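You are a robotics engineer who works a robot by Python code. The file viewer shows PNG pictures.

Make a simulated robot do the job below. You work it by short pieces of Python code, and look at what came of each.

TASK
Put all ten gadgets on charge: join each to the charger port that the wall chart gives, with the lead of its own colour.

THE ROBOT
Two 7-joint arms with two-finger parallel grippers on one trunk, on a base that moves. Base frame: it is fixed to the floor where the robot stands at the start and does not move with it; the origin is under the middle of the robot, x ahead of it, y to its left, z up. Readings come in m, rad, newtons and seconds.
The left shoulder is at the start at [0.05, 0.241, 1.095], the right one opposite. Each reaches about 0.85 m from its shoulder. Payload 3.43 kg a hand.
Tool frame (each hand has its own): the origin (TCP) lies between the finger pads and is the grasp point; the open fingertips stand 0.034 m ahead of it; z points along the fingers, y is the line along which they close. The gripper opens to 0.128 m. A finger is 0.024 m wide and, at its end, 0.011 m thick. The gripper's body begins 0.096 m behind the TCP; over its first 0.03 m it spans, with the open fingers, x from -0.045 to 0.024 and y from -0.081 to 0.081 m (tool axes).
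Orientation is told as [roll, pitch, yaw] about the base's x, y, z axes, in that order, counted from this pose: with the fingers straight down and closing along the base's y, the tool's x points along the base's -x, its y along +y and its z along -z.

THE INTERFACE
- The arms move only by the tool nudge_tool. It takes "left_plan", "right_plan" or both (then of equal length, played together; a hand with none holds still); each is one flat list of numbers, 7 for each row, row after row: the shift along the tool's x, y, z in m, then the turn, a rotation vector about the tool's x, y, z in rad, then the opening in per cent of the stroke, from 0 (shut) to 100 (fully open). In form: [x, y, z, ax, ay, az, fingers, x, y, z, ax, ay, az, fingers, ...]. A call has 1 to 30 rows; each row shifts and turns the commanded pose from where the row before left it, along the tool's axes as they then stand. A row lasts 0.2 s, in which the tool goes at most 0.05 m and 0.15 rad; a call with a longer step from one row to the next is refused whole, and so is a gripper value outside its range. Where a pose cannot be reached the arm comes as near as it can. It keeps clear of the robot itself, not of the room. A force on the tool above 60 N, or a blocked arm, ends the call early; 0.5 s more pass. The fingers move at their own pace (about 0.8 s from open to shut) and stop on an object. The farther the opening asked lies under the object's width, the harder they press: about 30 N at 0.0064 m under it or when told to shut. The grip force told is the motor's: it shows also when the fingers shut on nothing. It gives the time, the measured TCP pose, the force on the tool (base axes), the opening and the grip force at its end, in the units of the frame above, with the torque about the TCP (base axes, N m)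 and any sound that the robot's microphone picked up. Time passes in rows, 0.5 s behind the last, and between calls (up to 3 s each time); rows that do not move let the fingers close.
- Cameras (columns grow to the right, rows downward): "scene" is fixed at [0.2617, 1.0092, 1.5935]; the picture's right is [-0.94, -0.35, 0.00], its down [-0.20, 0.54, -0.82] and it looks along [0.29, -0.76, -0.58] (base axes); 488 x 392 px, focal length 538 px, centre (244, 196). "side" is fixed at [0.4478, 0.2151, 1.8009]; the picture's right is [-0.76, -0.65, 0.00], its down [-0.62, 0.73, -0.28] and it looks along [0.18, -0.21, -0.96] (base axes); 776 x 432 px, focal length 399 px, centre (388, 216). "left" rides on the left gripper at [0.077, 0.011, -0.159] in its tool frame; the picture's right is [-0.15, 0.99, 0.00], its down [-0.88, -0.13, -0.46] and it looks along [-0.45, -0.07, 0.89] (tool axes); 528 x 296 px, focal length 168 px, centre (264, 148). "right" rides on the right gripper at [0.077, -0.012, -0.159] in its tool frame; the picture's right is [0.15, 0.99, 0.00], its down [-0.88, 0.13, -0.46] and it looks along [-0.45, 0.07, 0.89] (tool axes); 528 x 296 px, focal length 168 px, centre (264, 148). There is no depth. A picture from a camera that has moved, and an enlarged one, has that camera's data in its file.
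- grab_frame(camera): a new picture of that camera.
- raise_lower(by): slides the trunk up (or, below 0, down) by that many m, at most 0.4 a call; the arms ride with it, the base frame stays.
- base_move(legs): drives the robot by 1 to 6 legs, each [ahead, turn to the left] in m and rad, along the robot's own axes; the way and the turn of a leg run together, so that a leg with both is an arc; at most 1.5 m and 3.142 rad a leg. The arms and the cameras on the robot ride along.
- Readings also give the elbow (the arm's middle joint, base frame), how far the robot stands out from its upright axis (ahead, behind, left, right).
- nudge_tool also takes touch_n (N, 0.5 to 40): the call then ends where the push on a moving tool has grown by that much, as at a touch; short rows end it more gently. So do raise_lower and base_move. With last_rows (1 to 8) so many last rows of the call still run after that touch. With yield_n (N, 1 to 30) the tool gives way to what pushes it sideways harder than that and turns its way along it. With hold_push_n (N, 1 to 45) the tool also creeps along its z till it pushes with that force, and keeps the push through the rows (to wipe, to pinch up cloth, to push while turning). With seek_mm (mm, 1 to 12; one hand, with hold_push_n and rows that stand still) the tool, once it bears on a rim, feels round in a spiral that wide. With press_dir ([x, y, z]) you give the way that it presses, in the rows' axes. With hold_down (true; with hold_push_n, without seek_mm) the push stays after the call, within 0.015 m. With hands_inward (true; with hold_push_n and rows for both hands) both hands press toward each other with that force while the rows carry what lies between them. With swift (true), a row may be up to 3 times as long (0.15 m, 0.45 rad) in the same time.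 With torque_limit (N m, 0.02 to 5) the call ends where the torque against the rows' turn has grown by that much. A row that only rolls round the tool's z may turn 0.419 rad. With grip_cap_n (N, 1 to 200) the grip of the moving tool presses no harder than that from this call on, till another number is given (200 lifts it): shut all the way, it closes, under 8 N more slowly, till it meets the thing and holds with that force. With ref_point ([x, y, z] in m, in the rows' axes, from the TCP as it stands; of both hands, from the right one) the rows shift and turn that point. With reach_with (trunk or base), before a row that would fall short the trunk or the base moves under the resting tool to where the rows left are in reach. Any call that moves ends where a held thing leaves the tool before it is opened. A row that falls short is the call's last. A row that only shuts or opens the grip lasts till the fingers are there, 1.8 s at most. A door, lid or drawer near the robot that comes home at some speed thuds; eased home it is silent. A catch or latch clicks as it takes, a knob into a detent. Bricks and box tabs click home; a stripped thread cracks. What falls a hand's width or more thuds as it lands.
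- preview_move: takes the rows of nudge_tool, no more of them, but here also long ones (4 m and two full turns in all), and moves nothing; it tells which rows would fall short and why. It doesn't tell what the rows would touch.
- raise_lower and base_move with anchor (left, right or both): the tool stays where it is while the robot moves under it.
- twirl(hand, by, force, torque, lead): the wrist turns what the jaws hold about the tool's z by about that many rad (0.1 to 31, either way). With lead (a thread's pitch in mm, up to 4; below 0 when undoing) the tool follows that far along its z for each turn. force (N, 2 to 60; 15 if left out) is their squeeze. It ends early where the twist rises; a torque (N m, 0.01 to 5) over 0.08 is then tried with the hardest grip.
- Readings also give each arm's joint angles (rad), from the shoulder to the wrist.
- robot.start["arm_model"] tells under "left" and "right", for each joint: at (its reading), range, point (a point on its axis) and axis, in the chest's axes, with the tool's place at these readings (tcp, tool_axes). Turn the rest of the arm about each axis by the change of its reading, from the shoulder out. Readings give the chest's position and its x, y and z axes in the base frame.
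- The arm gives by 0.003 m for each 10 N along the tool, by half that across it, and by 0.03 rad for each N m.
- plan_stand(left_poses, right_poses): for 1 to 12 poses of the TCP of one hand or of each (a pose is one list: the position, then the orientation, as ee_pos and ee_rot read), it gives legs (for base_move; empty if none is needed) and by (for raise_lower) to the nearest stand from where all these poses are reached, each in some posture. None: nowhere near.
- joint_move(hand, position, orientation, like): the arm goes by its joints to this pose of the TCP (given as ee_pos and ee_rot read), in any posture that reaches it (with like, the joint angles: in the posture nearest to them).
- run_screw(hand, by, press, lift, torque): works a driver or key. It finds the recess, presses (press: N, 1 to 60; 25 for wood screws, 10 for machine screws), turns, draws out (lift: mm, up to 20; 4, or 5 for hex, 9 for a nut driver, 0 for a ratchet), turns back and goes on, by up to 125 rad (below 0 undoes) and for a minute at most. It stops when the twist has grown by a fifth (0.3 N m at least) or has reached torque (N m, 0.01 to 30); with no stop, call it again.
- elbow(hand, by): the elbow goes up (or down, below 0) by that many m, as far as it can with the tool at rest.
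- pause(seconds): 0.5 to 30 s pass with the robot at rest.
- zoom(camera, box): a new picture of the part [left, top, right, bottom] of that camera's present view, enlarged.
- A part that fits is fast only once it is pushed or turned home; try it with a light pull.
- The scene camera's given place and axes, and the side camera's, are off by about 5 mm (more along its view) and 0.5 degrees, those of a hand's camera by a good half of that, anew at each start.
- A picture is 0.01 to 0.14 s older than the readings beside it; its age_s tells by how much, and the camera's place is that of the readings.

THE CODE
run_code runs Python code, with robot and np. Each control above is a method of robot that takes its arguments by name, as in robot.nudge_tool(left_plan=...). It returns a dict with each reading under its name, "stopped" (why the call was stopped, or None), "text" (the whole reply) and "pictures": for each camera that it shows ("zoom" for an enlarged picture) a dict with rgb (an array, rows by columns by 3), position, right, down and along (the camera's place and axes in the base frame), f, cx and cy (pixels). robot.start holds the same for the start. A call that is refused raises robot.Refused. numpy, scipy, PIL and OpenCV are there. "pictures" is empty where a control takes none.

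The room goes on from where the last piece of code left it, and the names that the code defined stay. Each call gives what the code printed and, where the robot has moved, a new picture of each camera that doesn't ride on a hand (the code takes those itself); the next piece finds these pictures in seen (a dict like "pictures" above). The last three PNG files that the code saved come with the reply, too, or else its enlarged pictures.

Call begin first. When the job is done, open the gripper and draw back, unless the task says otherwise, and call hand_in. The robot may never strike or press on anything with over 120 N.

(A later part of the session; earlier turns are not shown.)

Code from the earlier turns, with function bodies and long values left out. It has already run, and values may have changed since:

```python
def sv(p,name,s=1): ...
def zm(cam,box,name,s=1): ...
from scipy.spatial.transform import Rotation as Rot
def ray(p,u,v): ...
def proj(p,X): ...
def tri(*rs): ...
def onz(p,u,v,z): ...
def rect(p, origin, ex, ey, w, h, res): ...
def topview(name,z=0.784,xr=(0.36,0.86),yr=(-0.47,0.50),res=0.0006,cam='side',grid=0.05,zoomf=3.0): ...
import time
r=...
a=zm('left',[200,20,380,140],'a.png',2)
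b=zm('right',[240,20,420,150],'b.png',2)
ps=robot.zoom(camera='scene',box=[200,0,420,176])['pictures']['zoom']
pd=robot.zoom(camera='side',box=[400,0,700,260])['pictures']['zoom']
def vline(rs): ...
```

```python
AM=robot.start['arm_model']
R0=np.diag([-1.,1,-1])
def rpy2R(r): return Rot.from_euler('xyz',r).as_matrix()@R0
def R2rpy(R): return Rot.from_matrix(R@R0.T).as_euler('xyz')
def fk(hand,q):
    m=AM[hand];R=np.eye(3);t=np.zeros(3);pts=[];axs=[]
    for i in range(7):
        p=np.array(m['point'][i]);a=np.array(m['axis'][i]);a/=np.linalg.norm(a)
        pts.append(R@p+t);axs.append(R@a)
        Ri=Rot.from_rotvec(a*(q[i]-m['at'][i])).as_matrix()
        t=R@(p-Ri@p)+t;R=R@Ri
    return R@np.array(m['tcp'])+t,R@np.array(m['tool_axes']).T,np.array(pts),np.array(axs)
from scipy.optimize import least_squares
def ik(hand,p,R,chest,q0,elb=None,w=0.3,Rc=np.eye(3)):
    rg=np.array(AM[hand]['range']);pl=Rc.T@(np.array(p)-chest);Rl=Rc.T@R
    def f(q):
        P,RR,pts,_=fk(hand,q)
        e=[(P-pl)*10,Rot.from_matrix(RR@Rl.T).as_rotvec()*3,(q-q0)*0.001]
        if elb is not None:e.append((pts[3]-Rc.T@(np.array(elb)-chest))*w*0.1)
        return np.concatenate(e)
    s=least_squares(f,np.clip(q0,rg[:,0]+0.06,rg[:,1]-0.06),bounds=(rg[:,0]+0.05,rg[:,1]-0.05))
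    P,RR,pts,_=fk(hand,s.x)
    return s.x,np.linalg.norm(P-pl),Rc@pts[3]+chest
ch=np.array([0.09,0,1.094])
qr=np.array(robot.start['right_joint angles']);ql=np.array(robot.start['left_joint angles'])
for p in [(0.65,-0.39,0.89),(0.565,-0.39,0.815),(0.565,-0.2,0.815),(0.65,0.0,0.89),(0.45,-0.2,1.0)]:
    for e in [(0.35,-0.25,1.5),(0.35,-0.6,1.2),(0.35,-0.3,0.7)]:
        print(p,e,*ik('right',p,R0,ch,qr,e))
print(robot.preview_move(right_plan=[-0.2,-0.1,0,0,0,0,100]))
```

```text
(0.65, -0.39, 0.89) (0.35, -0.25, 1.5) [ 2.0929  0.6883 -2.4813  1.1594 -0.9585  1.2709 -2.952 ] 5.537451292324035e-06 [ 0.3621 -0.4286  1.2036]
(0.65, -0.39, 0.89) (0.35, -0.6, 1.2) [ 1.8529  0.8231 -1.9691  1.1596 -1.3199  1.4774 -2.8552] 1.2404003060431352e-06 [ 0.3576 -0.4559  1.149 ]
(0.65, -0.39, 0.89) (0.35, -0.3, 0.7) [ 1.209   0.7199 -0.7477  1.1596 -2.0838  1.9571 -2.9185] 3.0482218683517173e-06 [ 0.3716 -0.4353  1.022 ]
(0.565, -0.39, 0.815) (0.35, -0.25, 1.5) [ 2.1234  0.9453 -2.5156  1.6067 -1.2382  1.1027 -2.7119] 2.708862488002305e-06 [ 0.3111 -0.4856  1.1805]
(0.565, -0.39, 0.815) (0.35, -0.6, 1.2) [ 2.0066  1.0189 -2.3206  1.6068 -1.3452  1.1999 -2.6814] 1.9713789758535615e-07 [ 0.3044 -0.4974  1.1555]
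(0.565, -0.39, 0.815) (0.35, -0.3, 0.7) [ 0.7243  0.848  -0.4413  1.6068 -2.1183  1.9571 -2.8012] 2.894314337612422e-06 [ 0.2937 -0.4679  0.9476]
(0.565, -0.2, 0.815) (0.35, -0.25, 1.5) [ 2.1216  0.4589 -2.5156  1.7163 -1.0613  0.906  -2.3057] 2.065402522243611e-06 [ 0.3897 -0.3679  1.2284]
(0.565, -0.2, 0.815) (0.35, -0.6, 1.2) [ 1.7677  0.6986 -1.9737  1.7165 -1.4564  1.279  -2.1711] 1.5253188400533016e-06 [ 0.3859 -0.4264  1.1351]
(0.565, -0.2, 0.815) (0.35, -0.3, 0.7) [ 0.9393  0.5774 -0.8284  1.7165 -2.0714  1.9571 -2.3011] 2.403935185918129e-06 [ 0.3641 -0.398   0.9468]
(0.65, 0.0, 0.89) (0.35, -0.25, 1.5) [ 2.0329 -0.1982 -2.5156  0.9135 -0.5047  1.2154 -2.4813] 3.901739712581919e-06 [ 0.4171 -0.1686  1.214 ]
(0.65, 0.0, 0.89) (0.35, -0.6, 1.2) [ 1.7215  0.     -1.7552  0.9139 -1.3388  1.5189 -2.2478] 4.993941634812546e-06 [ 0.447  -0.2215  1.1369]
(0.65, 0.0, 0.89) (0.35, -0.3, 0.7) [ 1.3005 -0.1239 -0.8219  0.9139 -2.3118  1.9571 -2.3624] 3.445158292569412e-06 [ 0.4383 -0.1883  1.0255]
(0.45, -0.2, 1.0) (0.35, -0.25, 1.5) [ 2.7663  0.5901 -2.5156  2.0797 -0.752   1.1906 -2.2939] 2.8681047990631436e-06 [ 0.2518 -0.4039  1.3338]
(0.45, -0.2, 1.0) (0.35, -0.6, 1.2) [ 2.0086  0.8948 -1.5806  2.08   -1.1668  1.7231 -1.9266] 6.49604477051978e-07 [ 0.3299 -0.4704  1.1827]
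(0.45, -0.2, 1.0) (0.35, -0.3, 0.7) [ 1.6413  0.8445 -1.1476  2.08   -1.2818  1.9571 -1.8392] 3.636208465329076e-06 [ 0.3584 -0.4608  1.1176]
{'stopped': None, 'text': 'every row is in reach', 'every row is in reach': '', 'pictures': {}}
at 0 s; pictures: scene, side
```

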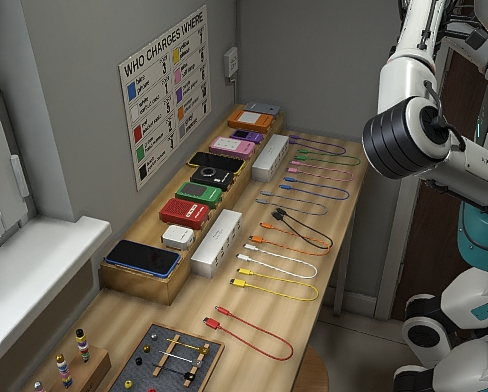

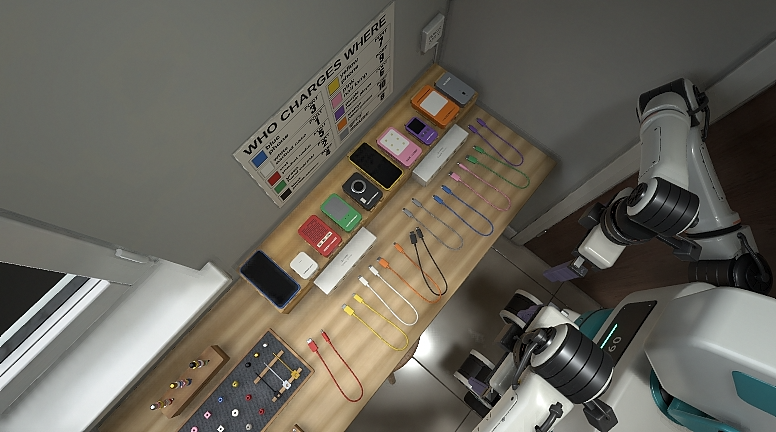

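```python
for cz in (1.17,1.225):
  ch=np.array([0.085,0,cz]);print('chest',ch)
  for p in [(0.655,-0.39,0.89),(0.655,-0.39,0.95),(0.565,-0.39,0.815),(0.565,-0.2,0.815),(0.655,0.0,0.89),(0.6,0.1,0.83),(0.5,-0.2,0.95)]:
    for e in [(0.3,-0.2,0.7)]:
        q,err,el=ik('right',p,R0,ch,np.array([0.9,0.4,-0.5,1.5,-2.2,1.9,-2.3]),e);print(p,q,round(err,4),el)
  for p in [(0.655,0.31,0.89),(0.565,0.36,0.815),(0.655,0.0,0.89),(0.565,-0.1,0.815),(0.5,0.2,0.95)]:
        q,err,el=ik('left',p,R0,ch,ql,(0.3,0.6,1.0));print('L',p,q,round(err,4),el)
print(AM['left']['range'])
```

```text
chest [0.085 0.    1.17 ]
(0.655, -0.39, 0.89) [ 1.1028  0.6949 -0.7862  1.088  -2.1141  1.7891 -2.952 ] 0.0 [ 0.3619 -0.4288  1.0711]
(0.655, -0.39, 0.95) [ 1.1959  0.6859 -0.7405  1.0989 -2.1241  1.9216 -2.952 ] 0.0 [ 0.3716 -0.427   1.0928]
(0.565, -0.39, 0.815) [ 0.5439  0.6763 -0.2766  1.517  -2.3776  1.8914 -2.952 ] 0.0 [ 0.2783 -0.4309  0.9702]
(0.565, -0.2, 0.815) [ 0.6621  0.4053 -0.5926  1.6276 -2.4351  1.9571 -2.5262] 0.0 [ 0.3259 -0.3531  0.952 ]
(0.655, 0.0, 0.89) [ 1.0921 -0.2666 -0.4854  0.8245 -2.8123  1.8925 -2.575 ] 0.0 [ 0.4063 -0.1505  1.0491]
(0.6, 0.1, 0.83) [ 1.1009 -0.3514 -0.9404  0.7078 -2.458   1.6715 -2.2807] 0.0 [ 0.3948 -0.1193  1.0513]
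(0.5, -0.2, 0.95) [ 1.1215  0.7465 -0.9633  1.9825 -1.77    1.9571 -2.045 ] 0.0 [ 0.355  -0.4396  1.0766]
L (0.655, 0.31, 0.89) [ 1.2088  0.663  -1.0588  1.1974  1.2009 -1.7193  0.4334] 0.0 [0.377  0.4182 1.0889]
L (0.565, 0.36, 0.815) [ 0.8856  0.954  -0.9726  1.56    1.196  -1.5764  0.4885] 0.0 [0.2914 0.4844 1.0567]
L (0.655, 0.0, 0.89) [ 1.3565 -0.0471 -1.2676  0.8248  1.201  -1.648   0.8248] 0.0 [0.438  0.2075 1.1102]
L (0.565, -0.1, 0.815) [ 1.1864 -0.2009 -1.3661  0.9428  1.1029 -1.5667  1.1055] 0.0 [0.4145 0.1601 1.0613]
L (0.5, 0.2, 0.95) [ 1.1353  0.7534 -0.9808  1.982   1.3804 -1.9451  1.0989] 0.0 [0.355  0.4411 1.0799]
chest [0.085 0.    1.225]
(0.655, -0.39, 0.89) [ 1.0655  0.7014 -0.9066  1.0355 -2.0586  1.6345 -2.952 ] 0.0 [ 0.3571 -0.4291  1.1162]
(0.655, -0.39, 0.95) [ 1.1087  0.6942 -0.7794  1.0907 -2.1166  1.8015 -2.952 ] 0.0 [ 0.3626 -0.4286  1.1275]
(0.565, -0.39, 0.815) [ 0.5032  0.6885 -0.3703  1.4284 -2.3644  1.7209 -2.952 ] 0.0 [ 0.269  -0.4325  1.0202]
(0.565, -0.2, 0.815) [ 0.4781  0.182  -0.3328  1.5405 -2.8123  1.9345 -2.7972] 0.0 [ 0.2926 -0.2908  0.962 ]
(0.655, 0.0, 0.89) [ 1.0306 -0.2586 -0.5266  0.7557 -2.8123  1.7638 -2.5841] 0.0 [ 0.3986 -0.1522  1.087 ]
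(0.6, 0.1, 0.83) [ 1.1495 -0.3514 -1.2827  0.5451 -2.1416  1.4465 -2.2676] 0.0 [ 0.3968 -0.1165  1.1139]
(0.5, -0.2, 0.95) [ 0.8934  0.6975 -0.8589  1.9755 -1.9713  1.9571 -2.1278] 0.0 [ 0.3359 -0.4286  1.0802]
L (0.655, 0.31, 0.89) [ 1.0746  0.6178 -0.9732  1.1486  1.0873 -1.6553  0.3886] 0.0 [0.371  0.4072 1.11  ]
L (0.565, 0.36, 0.815) [ 0.7464  0.8789 -0.8965  1.4722  1.0869 -1.5071  0.4348] 0.0 [0.2866 0.4699 1.0795]
L (0.655, 0.0, 0.89) [ 1.2436 -0.0805 -1.2157  0.7561  1.0737 -1.5803  0.7752] 0.0 [0.4284 0.1975 1.1328]
L (0.565, -0.1, 0.815) [ 1.0711 -0.2464 -1.3308  0.8161  0.9751 -1.487   1.0282] 0.0 [0.397  0.1467 1.0874]
L (0.5, 0.2, 0.95) [ 0.938   0.7249 -0.9178  1.975   1.2049 -1.9158  1.0315] 0.0 [0.3378 0.4348 1.0914]
[[-1.15192, 2.96706], [-0.40143, 2.56563], [-2.56563, 2.56563], [0.03491, 2.51327], [-2.86234, 2.86234], [-2.00713, 2.00713], [-3.00197, 3.00197]]
at 0 s; pictures: none, as the robot has not moved
```

```python
ST=dict(robot.start);GR={'left':100.,'right':100.}
def upd(r):
    global ST
    if 'left_ee_pos' in r: ST=r
    return r
def cur(h): return np.array(ST[h+'_ee_pos']),rpy2R(ST[h+'_ee_rot'])
def mkrows(p0,Ra,way,grip,v=0.03,w=0.1,n=None):
    rows=[]
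    for (p1,Rb) in way:
        p1=np.array(p1,float);rv=Rot.from_matrix(Ra.T@Rb).as_rotvec()
        k=n or max(1,int(np.ceil(max(np.linalg.norm(p1-p0)/v,np.linalg.norm(rv)/w))))
        for i in range(k):
            Ri=Ra@Rot.from_rotvec(rv*i/k).as_matrix()
            rows.append(list(Ri.T@(p1-p0)/k)+list(rv/k)+[grip])
        p0,Ra=p1,Rb
    return rows
def flat(rows): return [float(x) for r in rows for x in r]
def show(h=None):
    for h in ([h] if h else ['left','right']):
        print(h,'p',np.array(ST[h+'_ee_pos']),'r',np.array(ST[h+'_ee_rot']),'F',ST[h+'_force'],'T',ST[h+'_wrist_torque'],'w',ST[h+'_gripper_width'],'gf',ST[h+'_grip_force'],'elb',np.array(ST[h+'_elbow']),'q',np.round(ST[h+'_joint angles'],2))
def snd(r):
    for ln in r['text'].split('\n'):
        k=ln.split(':')[0]
        if not(k.startswith('left_') or k.startswith('right_') or k in('clock','trunk travel left (down, up)','robot x, y, heading','stands out','chest position','chest axes')): print('  >',ln)
def go(h,p=None,rpy=None,grip=None,v=0.03,w=0.1,tail=0,R=None,**kw):
    p0,Ra=cur(h)
    if grip is not None: GR[h]=float(grip)
    Rb=R if R is not None else (Ra if rpy is None else rpy2R(rpy))
    rows=mkrows(p0,Ra,[(p0 if p is None else p,Rb)],GR[h],v,w)+[[0]*6+[GR[h]]]*tail
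    for i in range(0,len(rows),30):
        r=upd(robot.nudge_tool(**{h+'_plan':flat(rows[i:i+30])},**kw))
        if r['stopped']: print('STOPPED',r['stopped']);break
    return r
def go2(pl,pr,rl=None,rr=None,v=0.03,w=0.1,**kw):
    L=cur('left');Rr=cur('right')
    Rl=L[1] if rl is None else rpy2R(rl);Rb=Rr[1] if rr is None else rpy2R(rr)
    n=max(len(mkrows(*L,[(pl,Rl)],0,v,w)),len(mkrows(*Rr,[(pr,Rb)],0,v,w)))
    A=mkrows(*L,[(pl,Rl)],GR['left'],n=n);B=mkrows(*Rr,[(pr,Rb)],GR['right'],n=n)
    for i in range(0,n,30):
        r=upd(robot.nudge_tool(left_plan=flat(A[i:i+30]),right_plan=flat(B[i:i+30]),**kw))
        if r['stopped']: print('STOPPED',r['stopped']);break
    return r
r=go2([0.31,0.17,1.12],[0.31,-0.085,1.06],[0,0,0],[0,0,0]);print(r['text']);print(r['pictures'].keys())
```

```text
clock: 1.1
left_ee_pos: [0.31, 0.1698, 1.1198]
left_ee_rot: [-0.003, 0.002, -0.001]
left_force: [-0.4, -0.1, 0.4]
left_wrist_torque: [-0.02, -0.02, 0.01]
left_gripper_width: 0.1276
left_grip_force: 0.0
left_joint angles: [2.258, 0.763, -1.45, 1.953, 2.29, -1.892, 1.346]
left_elbow: [0.2317, 0.4402, 1.2501]
right_ee_pos: [0.3089, -0.0862, 1.06]
right_ee_rot: [-0.004, -0.001, -0.002]
right_force: [-0.4, -0.4, 0.1]
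right_wrist_torque: [-0.01, 0.01, -0.01]
right_gripper_width: 0.1276
right_grip_force: 0.1
right_joint angles: [1.946, 0.496, -1.26, 1.998, -1.045, 1.852, -1.51]
right_elbow: [0.3101, -0.3704, 1.2008]
left joints allow a turn about the tool's z of: [4.363, -2.094]
right joints allow a turn about the tool's z of: [5.236, -1.571]
trunk travel left (down, up): [-0.266, 0.135]
robot x, y, heading: [-0.0005, 0.0007, -0.002]
stands out: [0.376, 0.28, 0.502, 0.436]
chest position: [-0.0007, -0.0005, 1.0937]
chest axes: [[1.0, -0.0001, 0.0], [0.0001, 1.0, 0.0002], [0.0, -0.0002, 1.0]]
dict_keys([])
at 1 s; pictures: scene, side
```

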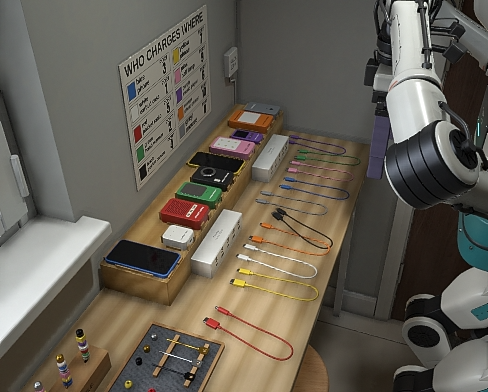

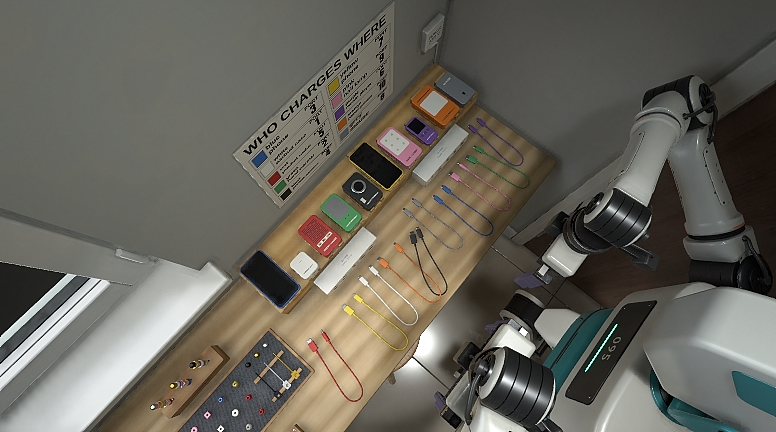

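```python
r=go2([0.40,0.29,1.10],[0.42,0.04,1.04],[0,0,0],[0,0,0]);show();print(ST['stands out'])
if ST['stands out'][3]<0.40:
    r=upd(robot.base_move(legs=[[-0.09,0],[0,0.45],[0.125,0],[0,-0.45]]));print(r['text'])
```

```text
left p [0.3984 0.2899 1.1003] r [0.004 0.001 0.   ] F [-0.2, -0.2, -0.1] T [0.06, -0.01, 0.01] w 0.1276 gf 0.0 elb [0.2001 0.4865 1.2228] q [ 2.3   0.96 -1.73  1.73  2.06 -1.93  0.83]
right p [0.4208 0.0409 1.0403] r [ 0.005  0.005 -0.001] F [-0.1, 0.0, 0.3] T [-0.01, 0.01, -0.01] w 0.1276 gf 0.1 elb [ 0.3343 -0.2422  1.2156] q [ 1.96  0.07 -1.49  1.36 -1.2   1.74 -1.8 ]
[0.466, 0.28, 0.548, 0.3]
clock: 7.5
left_ee_pos: [0.4233, 0.345, 1.101]
left_ee_rot: [0.004, -0.001, -0.003]
left_force: [-0.5, -0.3, -0.2]
left_wrist_torque: [-0.01, 0.02, 0.03]
left_gripper_width: 0.1276
left_grip_force: 0.1
left_joint angles: [2.295, 0.956, -1.726, 1.726, 2.059, -1.934, 0.826]
left_elbow: [0.2193, 0.5395, 1.2191]
right_ee_pos: [0.4457, 0.0951, 1.0415]
right_ee_rot: [0.01, 0.005, -0.001]
right_force: [0.1, 0.0, -0.1]
right_wrist_torque: [-0.01, 0.02, 0.0]
right_gripper_width: 0.1276
right_grip_force: 0.0
right_joint angles: [1.963, 0.072, -1.489, 1.363, -1.197, 1.744, -1.798]
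right_elbow: [0.3591, -0.1927, 1.2139]
trunk travel left (down, up): [-0.266, 0.135]
robot x, y, heading: [0.022, 0.0564, -0.006]
stands out: [0.466, 0.28, 0.549, 0.301]
chest position: [0.0242, 0.0549, 1.0939]
chest axes: [[1.0, -0.0011, 0.0], [0.0011, 1.0, -0.0003], [0.0, 0.0003, 1.0]]
at 7 s; pictures: scene, side
```

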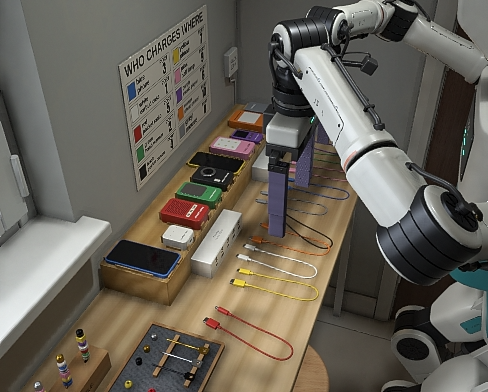

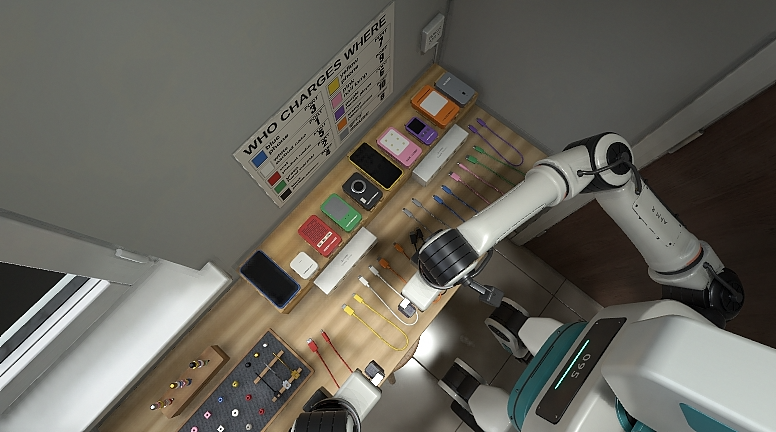

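```python
go('left',[0.40,0.45,1.10],[0,0,0])
ch=np.array(ST['chest position'])
q,err,el=ik('right',(0.46,0.0,1.06),R0,ch,np.array([1.9,0.2,-1.4,1.4,1.9,-1.75,1.3]));print(q,err,el)
try:
    r=upd(robot.joint_move(hand='right',position=[0.46,0.0,1.06],orientation=[0,0,0],like=[float(x) for x in q]));snd(r);show()
except robot.Refused as e: print('refused',e)
```

```text
[ 1.9385  0.321  -1.4122  1.4977  1.9125 -1.8584  1.2547] 7.456250170429512e-09 [ 0.3533 -0.2658  1.2044]
left p [0.3991 0.4504 1.0997] r [-0.001 -0.001 -0.005] F [-0.4, -0.5, 0.3] T [-0.02, 0.02, 0.0] w 0.1276 gf 0.1 elb [0.1598 0.575  1.1988] q [ 2.49  1.18 -1.93  1.7   1.98 -2.02  0.55]
right p [ 0.4601 -0.0006  1.0613] r [0.003 0.    0.002] F [0.6, 0.6, -0.1] T [-0.01, 0.01, 0.01] w 0.1276 gf 0.1 elb [ 0.3486 -0.2679  1.2129] q [ 1.97  0.33 -1.45  1.5   1.94 -1.83  1.24]
at 15 s; pictures: scene, side
```

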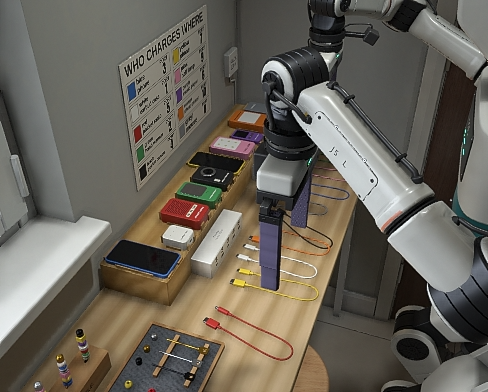

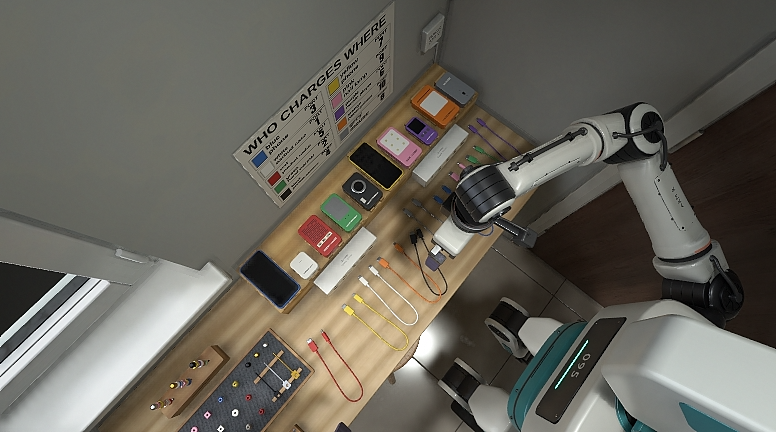

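```python
def grab(cam): return robot.grab_frame(camera=cam)['pictures'][cam]
l=grab('left');r_=grab('right')
sv(l,'a.png',2);sv(r_,'b.png',2)
c=zm('scene',[280,260,488,392],'c.png',1.5)
```

```text
at 15 s; pictures: a.png, b.png, c.png
```

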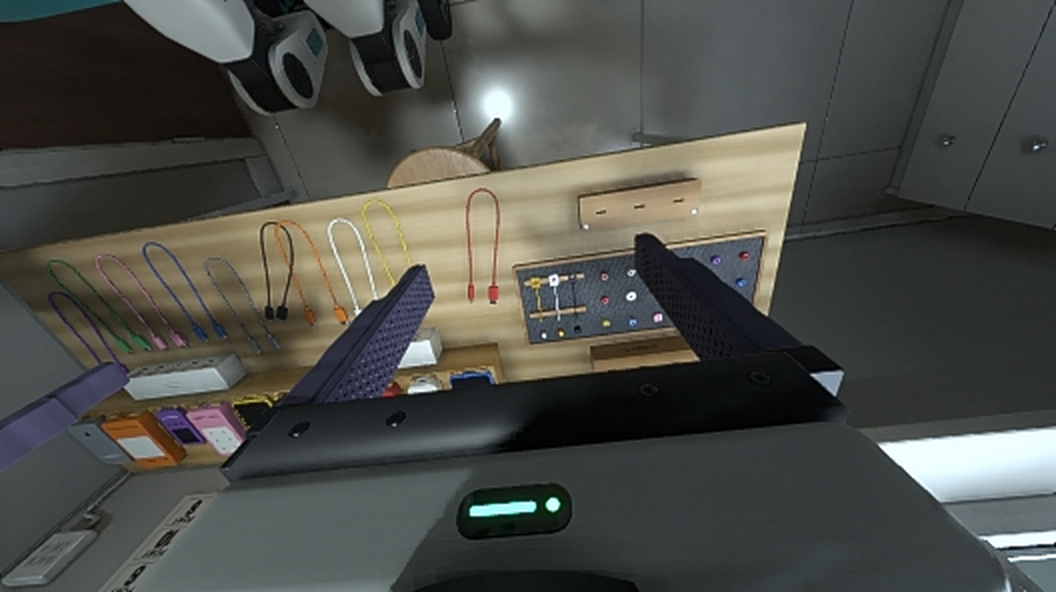

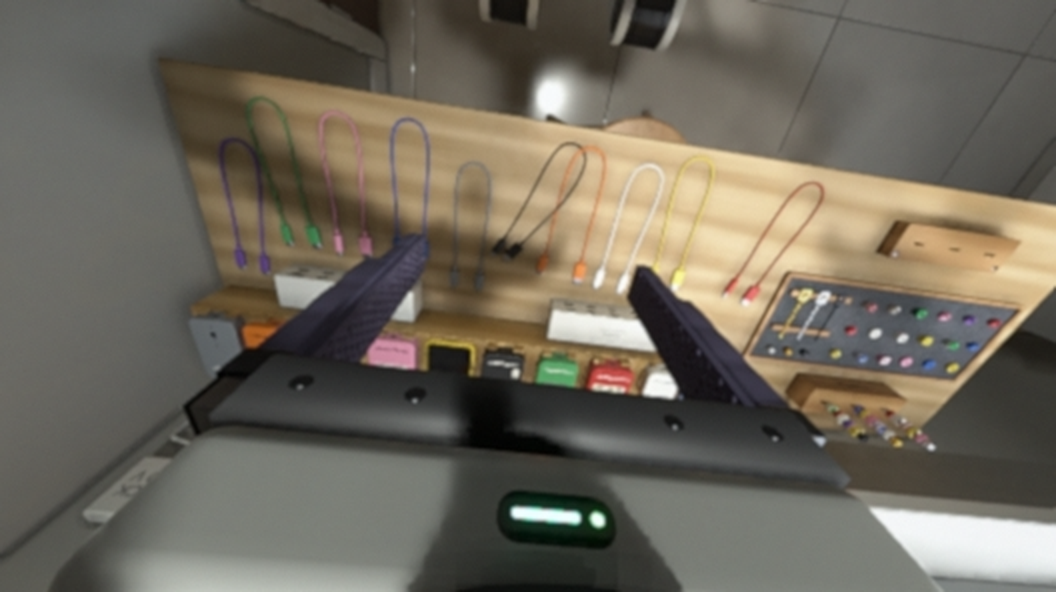

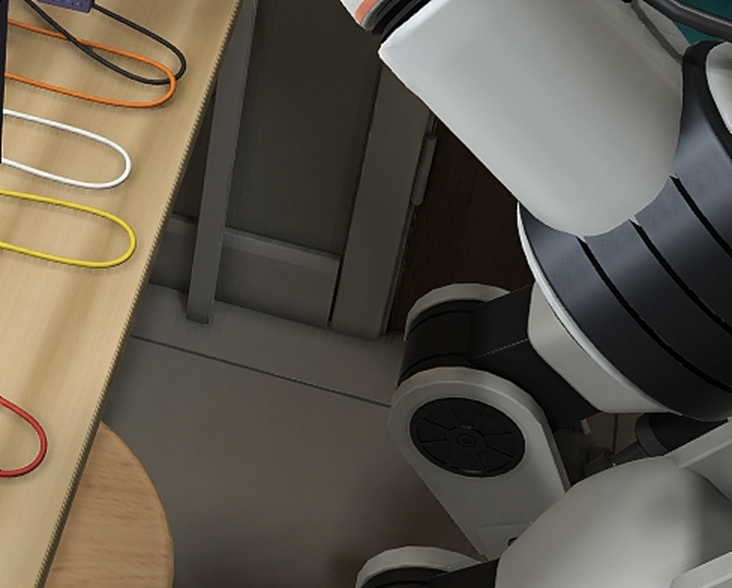

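```python
print(tri(ray(a,400/2,190/2),ray(b,510/2,222/2)))
print(tri(ray(a,130/2,230/2),ray(b,240/2,175/2)))
print('now',tri(ray(l,385/2,92/2),ray(r_,645/2,42/2)),tri(ray(l,275/2,108/2),ray(r_,508/2,22/2)))
print(tri(ray(c,467/1.5,438/1.5),ray(l,298/2,75/2)))
print(onz(l,498/2,120/2,0))
```

```text
(array([0.1909, 0.1299, 0.4347]), [0.0014224422932535884, 0.001422442293253551])
(array([ 0.1878, -0.128 ,  0.4096]), [0.00013920854155981927, 0.0001392085415598232])
now (array([0.2214, 0.1836, 0.4618]), [0.0017560236741641748, 0.0017560236741642032]) (array([ 0.2164, -0.0703,  0.4297]), [0.004776568413561853, 0.004776568413561822])
(array([0.1773, 0.0502, 0.5126]), [0.0017023488348834905, 0.0017023488348834397])
[0.2985 0.3638 0.    ]
at 15 s; pictures: none, as the robot has not moved
```

```python
r=upd(robot.raise_lower(by=0.09));snd(r)
r=upd(robot.base_move(legs=[[0.08,0]]));snd(r);show();print(ST['robot x, y, heading'],ST['chest position'],ST['stands out'])
r=go2([0.50,0.36,1.0],[0.52,-0.02,1.0],[0,0,0],[0,0,0]);show();print(ST['chest position'],ST['stands out'])
```

```text
> stops so far: 1
  > stopped in leg 1: the robot was blocked (base on something outside, ahead, 0.04 m up); the commanded pose is now the measured one
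left p [0.4362 0.452  1.1887] r [-0.001 -0.001 -0.005] F [0.3, 0.7, 0.2] T [-0.01, 0.05, 0.01] w 0.1276 gf 0.1 elb [0.1972 0.5739 1.2882] q [ 2.5   1.18 -1.95  1.7   1.98 -2.01  0.55]
right p [ 0.497  -0.      1.1502] r [0.003 0.    0.004] F [-0.1, -0.3, 0.3] T [-0.01, -0.01, -0.03] w 0.1276 gf 0.0 elb [ 0.3867 -0.2694  1.3032] q [ 1.96  0.33 -1.45  1.5   1.94 -1.83  1.24]
[0.0603, 0.0589, -0.005] [0.0598, 0.0542, 1.1851] [0.482, 0.28, 0.586, 0.384]
left p [0.5007 0.3576 0.9994] r [-0.002 -0.002 -0.004] F [-0.7, 0.0, 0.3] T [0.0, -0.02, -0.02] w 0.1276 gf 0.0 elb [0.27   0.5485 1.267 ] q [ 2.11  1.01 -2.09  1.86  1.82 -1.44  0.75]
right p [ 0.52   -0.0215  0.9995] r [0.003 0.    0.004] F [-0.1, -0.1, -0.4] T [-0.03, 0.02, -0.01] w 0.1276 gf 0.1 elb [ 0.3962 -0.2978  1.2385] q [ 1.75  0.42 -1.65  1.64  1.74 -1.55  1.21]
[0.0591, 0.0545, 1.1855] [0.505, 0.28, 0.566, 0.409]
at 23 s; pictures: scene, side
```

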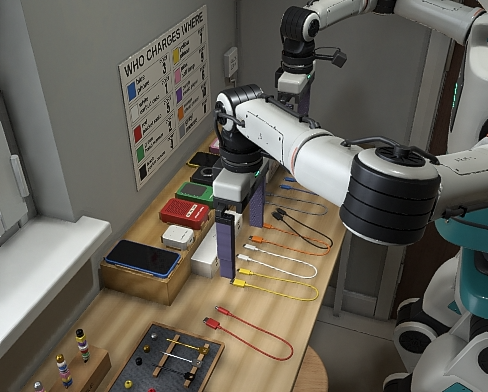

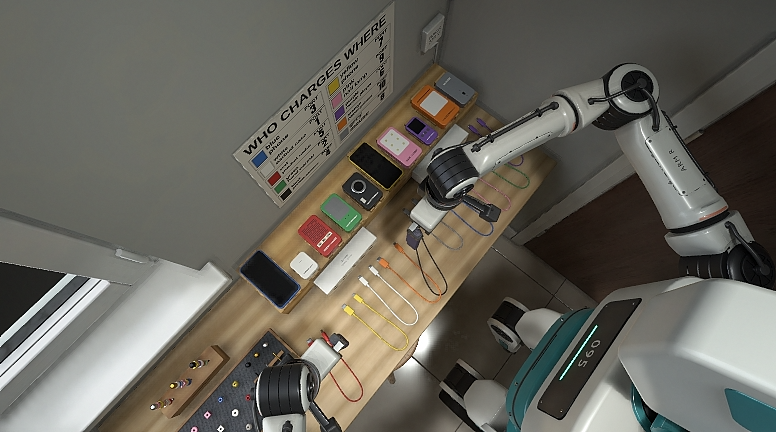

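```python
r=go2([0.50,0.17,0.90],[0.54,-0.17,1.0],[0,-0.7,0],[0,0,0]);show();print(ST['chest position'],ST['stands out'])
l=grab('left');sv(l,'a.png',2)
def zat(cam,X,zf=6,p=None):
    p=p or grab(cam);H,W=p['rgb'].shape[:2];u,v=proj(p,X);bw,bh=W/zf,H/zf
    u=np.clip(u,bw/2,W-bw/2);v=np.clip(v,bh/2,H-bh/2)
    return robot.zoom(camera=cam,box=[float(u-bw/2),float(v-bh/2),float(u+bw/2),float(v+bh/2)])['pictures']['zoom']
sv(zat('left',[0.616,0.15,0.80],4),'b.png',2.5)
sv(zat('left',[0.668,0.15,0.855],4),'c.png',2.5)
```

```text
left p [0.4993 0.1711 0.9008] r [ 0.004 -0.704  0.006] F [0.2, -1.4, 0.0] T [-0.01, 0.01, 0.03] w 0.1276 gf 0.1 elb [0.3881 0.433  1.2199] q [ 1.72  0.51 -2.15  2.29  0.62 -1.36  2.05]
right p [ 0.5377 -0.169   0.9996] r [-0.002 -0.004 -0.005] F [0.7, 0.1, 0.5] T [-0.04, -0.02, 0.01] w 0.1276 gf 0.0 elb [ 0.3359 -0.3954  1.2246] q [ 1.73  0.79 -1.64  1.71  1.68 -1.6   0.92]
[0.0598, 0.0536, 1.1908] [0.526, 0.28, 0.448, 0.512]
at 25 s; pictures: scene, side, a.png, b.png, c.png
```

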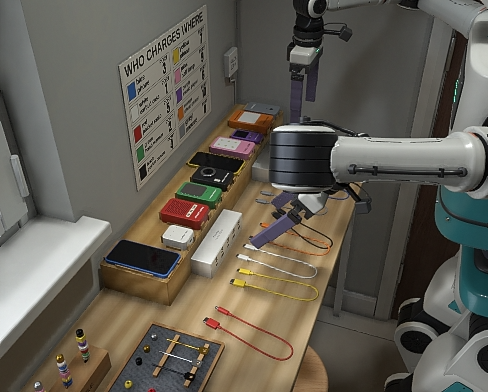

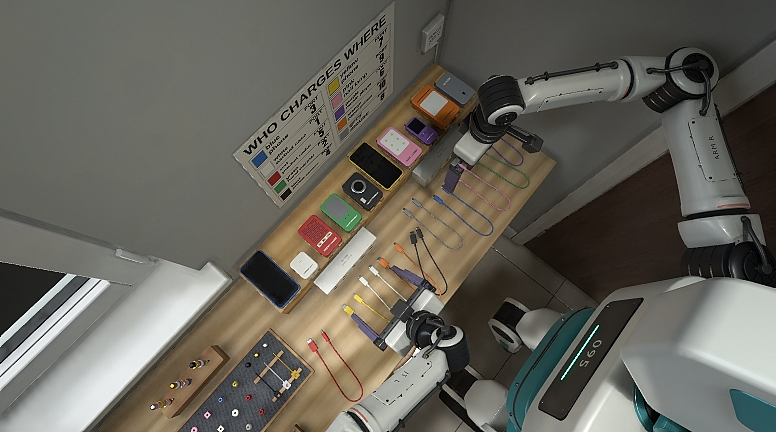

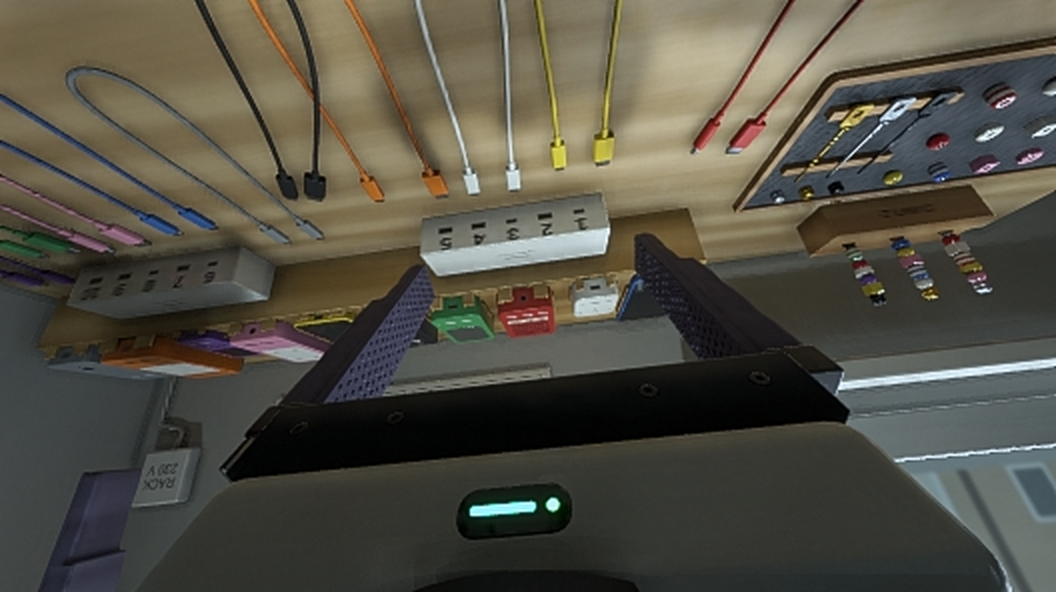

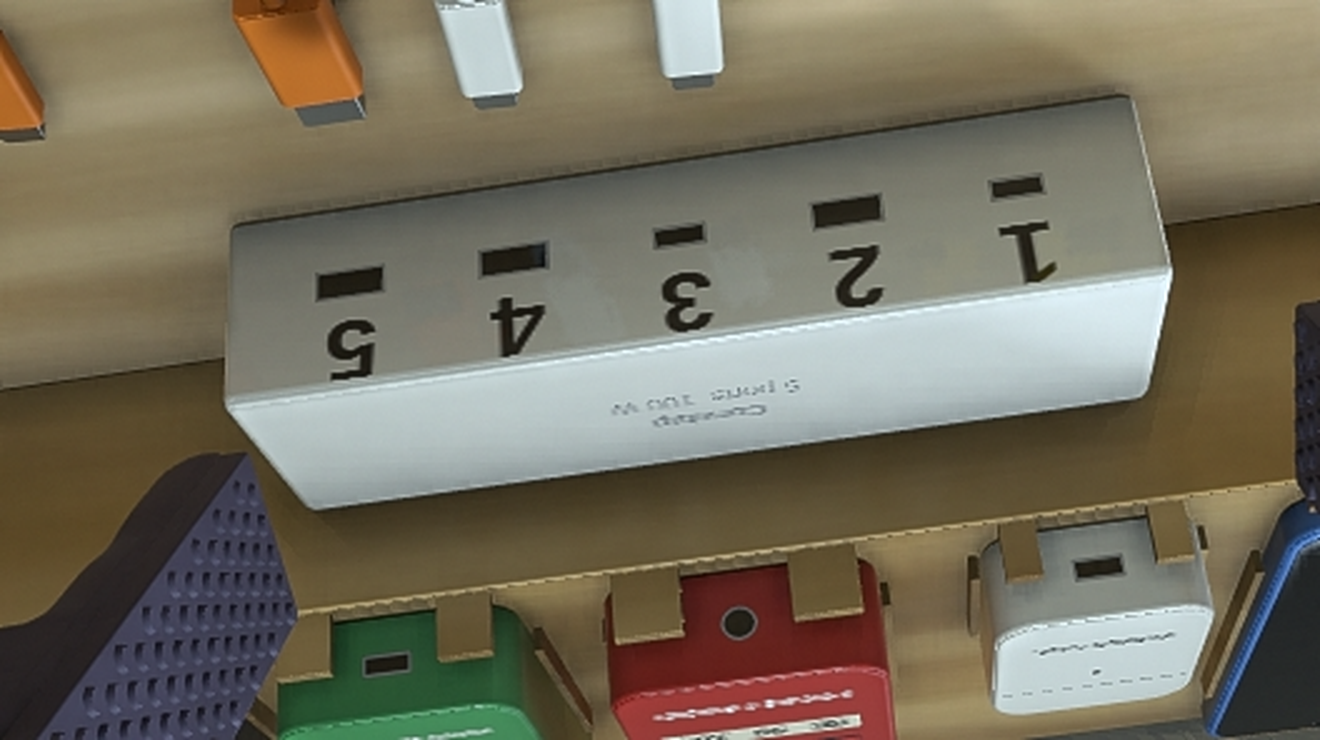

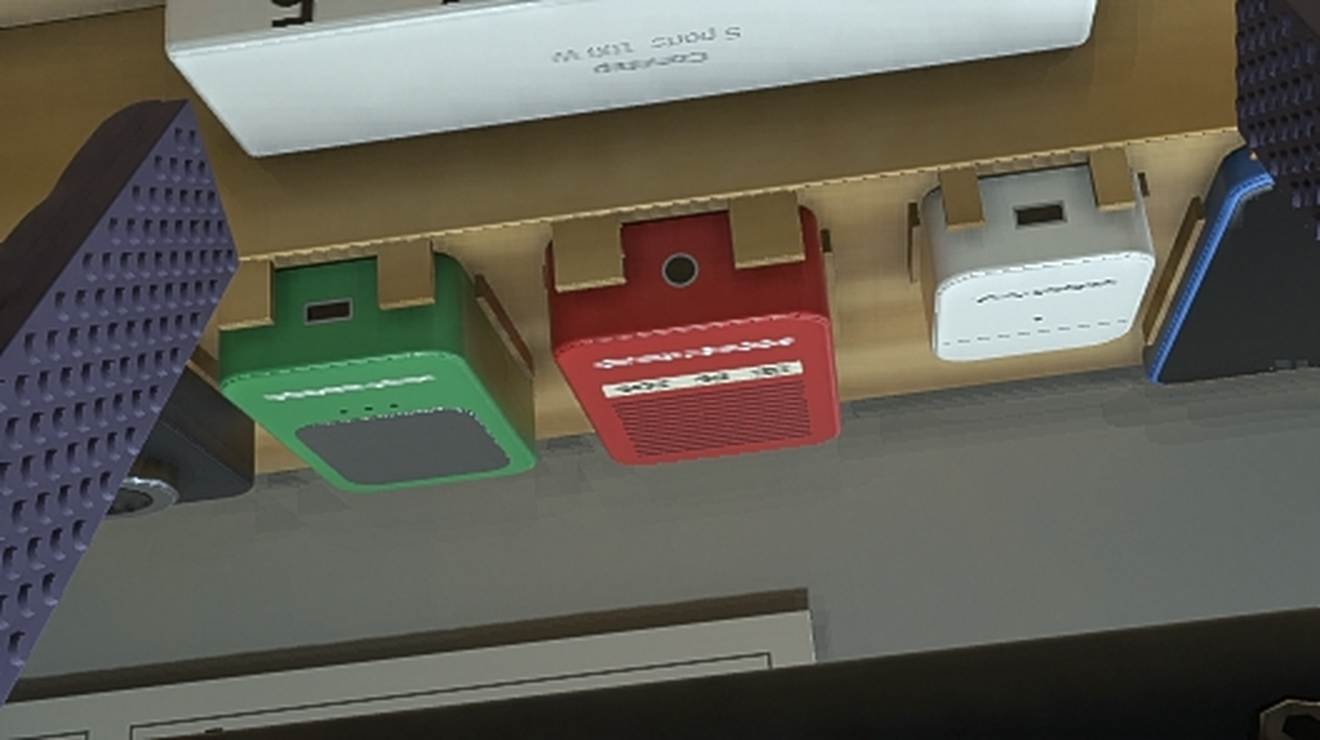

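```python
r=go2([0.50,0.27,0.90],[0.58,-0.04,0.96],[0,-0.7,0],[0,-0.2,0]);show();print(ST['stands out'])
r=upd(robot.elbow(hand='right',by=-0.25));snd(r);show('right');print(ST['stands out'],ST['chest position'])
r=go('right',[0.58,-0.12,0.96],[0,-0.2,0]);show('right');print(ST['stands out'])
```

```text
left p [0.5008 0.271  0.8989] r [-0.001 -0.695 -0.004] F [0.8, 0.7, -0.1] T [0.01, 0.02, -0.02] w 0.1276 gf 0.1 elb [0.3016 0.5396 1.203 ] q [ 1.67  0.96 -2.18  2.37  0.47 -1.19  1.75]
right p [ 0.5791 -0.0408  0.959 ] r [-0.004 -0.199  0.003] F [0.0, 0.1, 0.0] T [-0.01, 0.0, 0.01] w 0.1276 gf 0.1 elb [ 0.3981 -0.3052  1.2162] q [ 1.64  0.46 -1.67  1.62  1.44 -1.42  1.18]
[0.546, 0.28, 0.555, 0.421]
  > right hand out of reach, approached as far as the arm can: row 1
  > stops so far: 1
right p [ 0.5808 -0.041   0.9612] r [-0.001 -0.199  0.001] F [0.2, -0.2, -0.6] T [-0.01, 0.01, 0.03] w 0.1276 gf 0.1 elb [ 0.3731 -0.2503  1.0455] q [ 1.01  0.25 -0.81  1.62  0.78 -1.99  0.9 ]
[0.546, 0.28, 0.553, 0.373] [0.0612, 0.0564, 1.1954]
right p [ 0.58   -0.1195  0.9597] r [-0.001 -0.2    0.002] F [0.3, -0.2, 0.8] T [-0.03, 0.05, -0.02] w 0.1276 gf 0.0 elb [ 0.3581 -0.3401  1.0857] q [ 1.14  0.57 -0.98  1.72  1.07 -1.83  0.92]
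[0.545, 0.28, 0.555, 0.467]
at 29 s; pictures: scene, side
```

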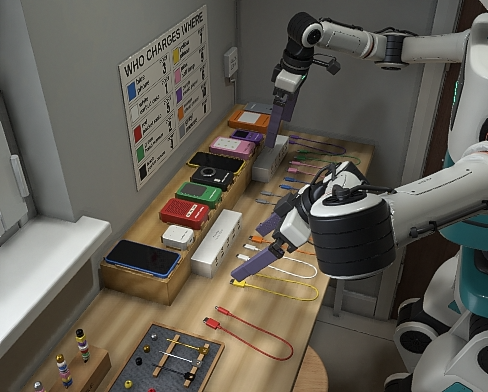

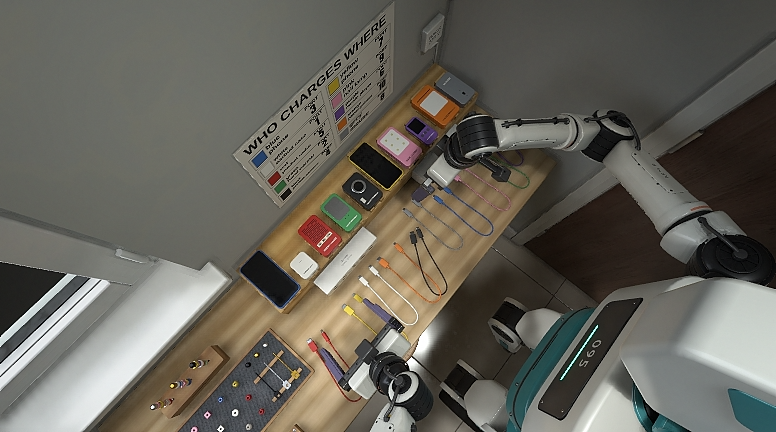

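```python
def guard():
    if ST['right_elbow'][1]<-0.36:
        upd(robot.elbow(hand='right',by=-0.08))
    return ST['right_elbow'][1]>-0.40
_go=go
def go(h,p=None,rpy=None,grip=None,v=0.03,w=0.1,tail=0,R=None,**kw):
    if h=='left' or p is None: return _go(h,p,rpy,grip,v,w,tail,R,**kw)
    p0,Ra=cur(h);Rb=R if R is not None else (Ra if rpy is None else rpy2R(rpy));p=np.array(p,float)
    rv=Rot.from_matrix(Ra.T@Rb).as_rotvec()
    k=max(1,int(np.ceil(max(np.linalg.norm(p-p0)/0.06,np.linalg.norm(rv)/0.25))))
    for i in range(1,k+1):
        if not guard() : print('ELBOW near wall',ST['right_elbow'])
        if ST['right_elbow'][1]<-0.41: raise Exception('elbow')
        r=_go(h,p0+(p-p0)*i/k,None,grip,v,w,tail if i==k else 0,Ra@Rot.from_rotvec(rv*i/k).as_matrix(),**kw)
        if r['stopped'] and 'reach' not in r['stopped']: break
    return r
PORT={'P1':[0.616,0.218,0.80],'P2':[0.616,0.186,0.80],'P3':[0.616,0.152,0.80],'P4':[0.616,0.118,0.80],'P5':[0.616,0.084,0.80]}
def front(p,X,wy=0.03,wz=0.024,res=0.0001):
    w=int(wy/res);h=int(wz/res)
    return rect(p,[X[0],X[1]+wy/2,X[2]+wz/2],[0,-1,0],[0,0,-1],w,h,res)[0]
t=time.time()
r=go('right',[0.60,-0.25,1.0],[0,0,0]);show('right');print(ST['stands out'])
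r=go('left',[0.50,0.15,0.90],[0,-0.7,0])
l=zat('left',[0.64,0.15,0.83],2)
A=front(l,[0.616,0.10,0.80],0.56,0.07,0.0004);B=front(l,[0.668,0.10,0.86],0.56,0.07,0.0004)
sv(np.vstack([B,A]),'a.png');print(time.time()-t)
```

```text
right p [ 0.6019 -0.2523  1.0005] r [0.006 0.003 0.001] F [-0.2, -0.2, 0.4] T [0.01, -0.04, -0.02] w 0.1276 gf 0.1 elb [ 0.3526 -0.3659  1.1155] q [ 1.22  0.66 -0.81  1.36  1.16 -2.01  0.5 ]
[0.589, 0.28, 0.555, 0.494]
7.077483892440796
at 35 s; pictures: scene, side, a.png
```

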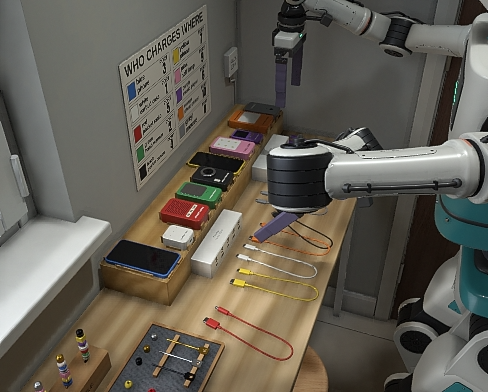

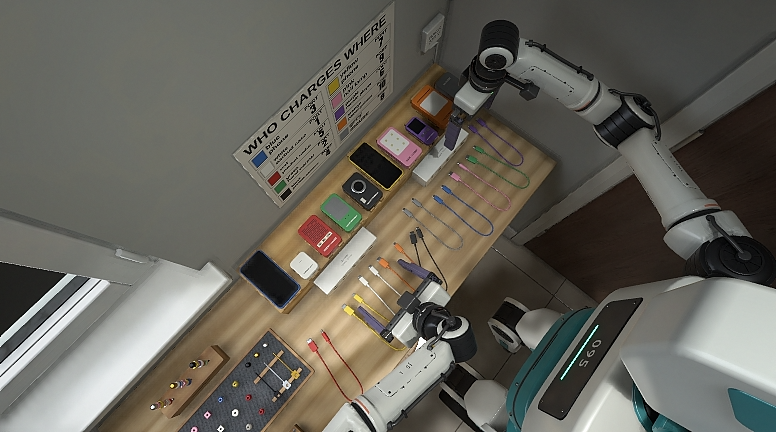

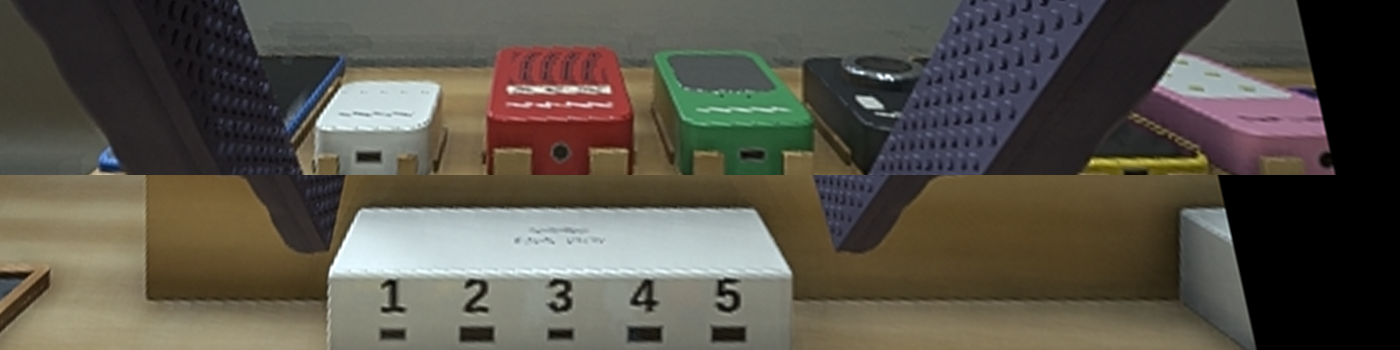

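```python
l1=l
r=go('left',[0.56,0.15,0.93],[0,-0.15,0])
l2=zat('left',[0.64,0.15,0.80],2.5)
sv(l1,'a.png',2);sv(l2,'b.png',2)
```

```text
at 36 s; pictures: scene, side, a.png, b.png
```

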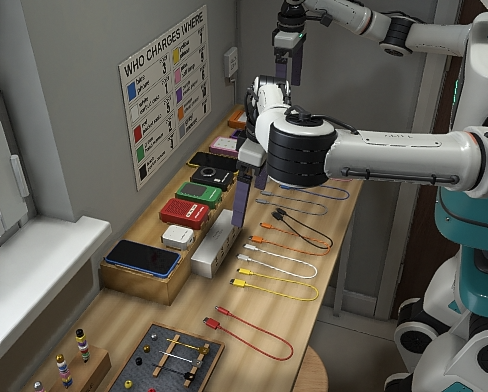

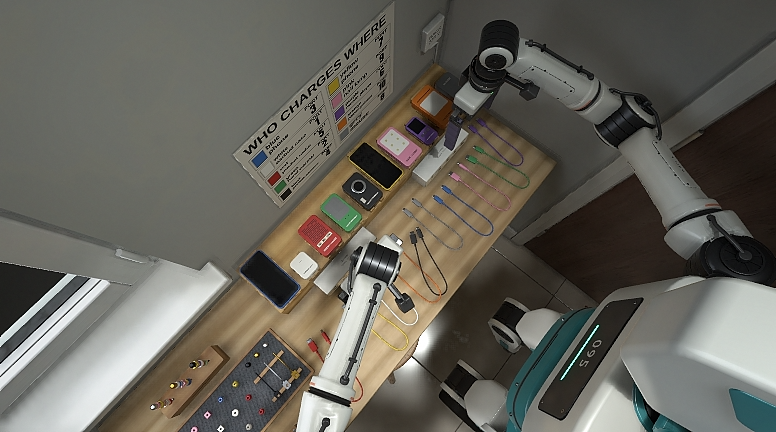

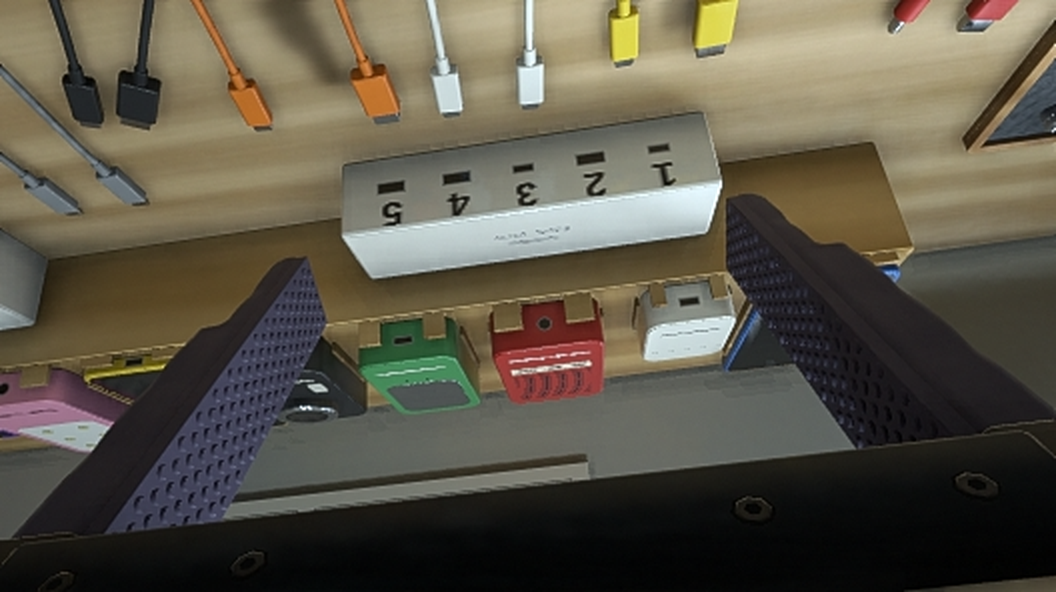

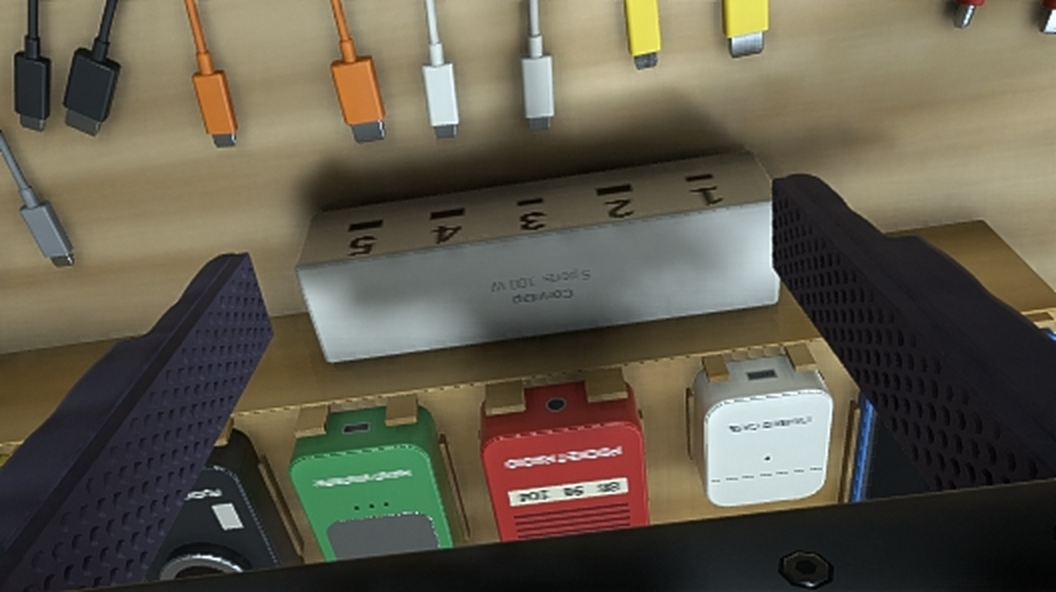

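```python
for nm,u1,u2 in [('P1',(658,148),(699,178)),('P3',(523,168),(530,202)),('P5',(391,188),(366,226)),('white',(689,300),(761,374)),('red',(544,324),(556,404)),('green',(403,340),(356,428)),('orangeAtip',(387,121),(370,138)),('chtop',(342,236),(297,268))]:
    print(nm,*tri(ray(l1,u1[0]/2,u1[1]/2),ray(l2,u2[0]/2,u2[1]/2)))
```

```text
P1 [0.6143 0.2224 0.7723] [3.074494100559648e-05, 3.0744941005687226e-05]
P3 [0.6137 0.1557 0.7729] [0.00019567745049703646, 0.00019567745049704644]
P5 [0.6134 0.0892 0.7736] [0.00016111006855452055, 0.0001611100685544879]
white [0.6677 0.2325 0.8316] [0.00016451219564199603, 0.00016451219564206417]
red [0.6664 0.1555 0.835 ] [0.00015148631117437015, 0.00015148631117434732]
green [0.6668 0.079  0.8336] [0.00046282030196692034, 0.0004628203019668467]
orangeAtip [0.5836 0.0963 0.7575] [1.124397443381536e-05, 1.1243974433838466e-05]
chtop [0.6153 0.0639 0.7962] [0.00015621271440142192, 0.00015621271440139086]
at 36 s; pictures: none, as the robot has not moved
```

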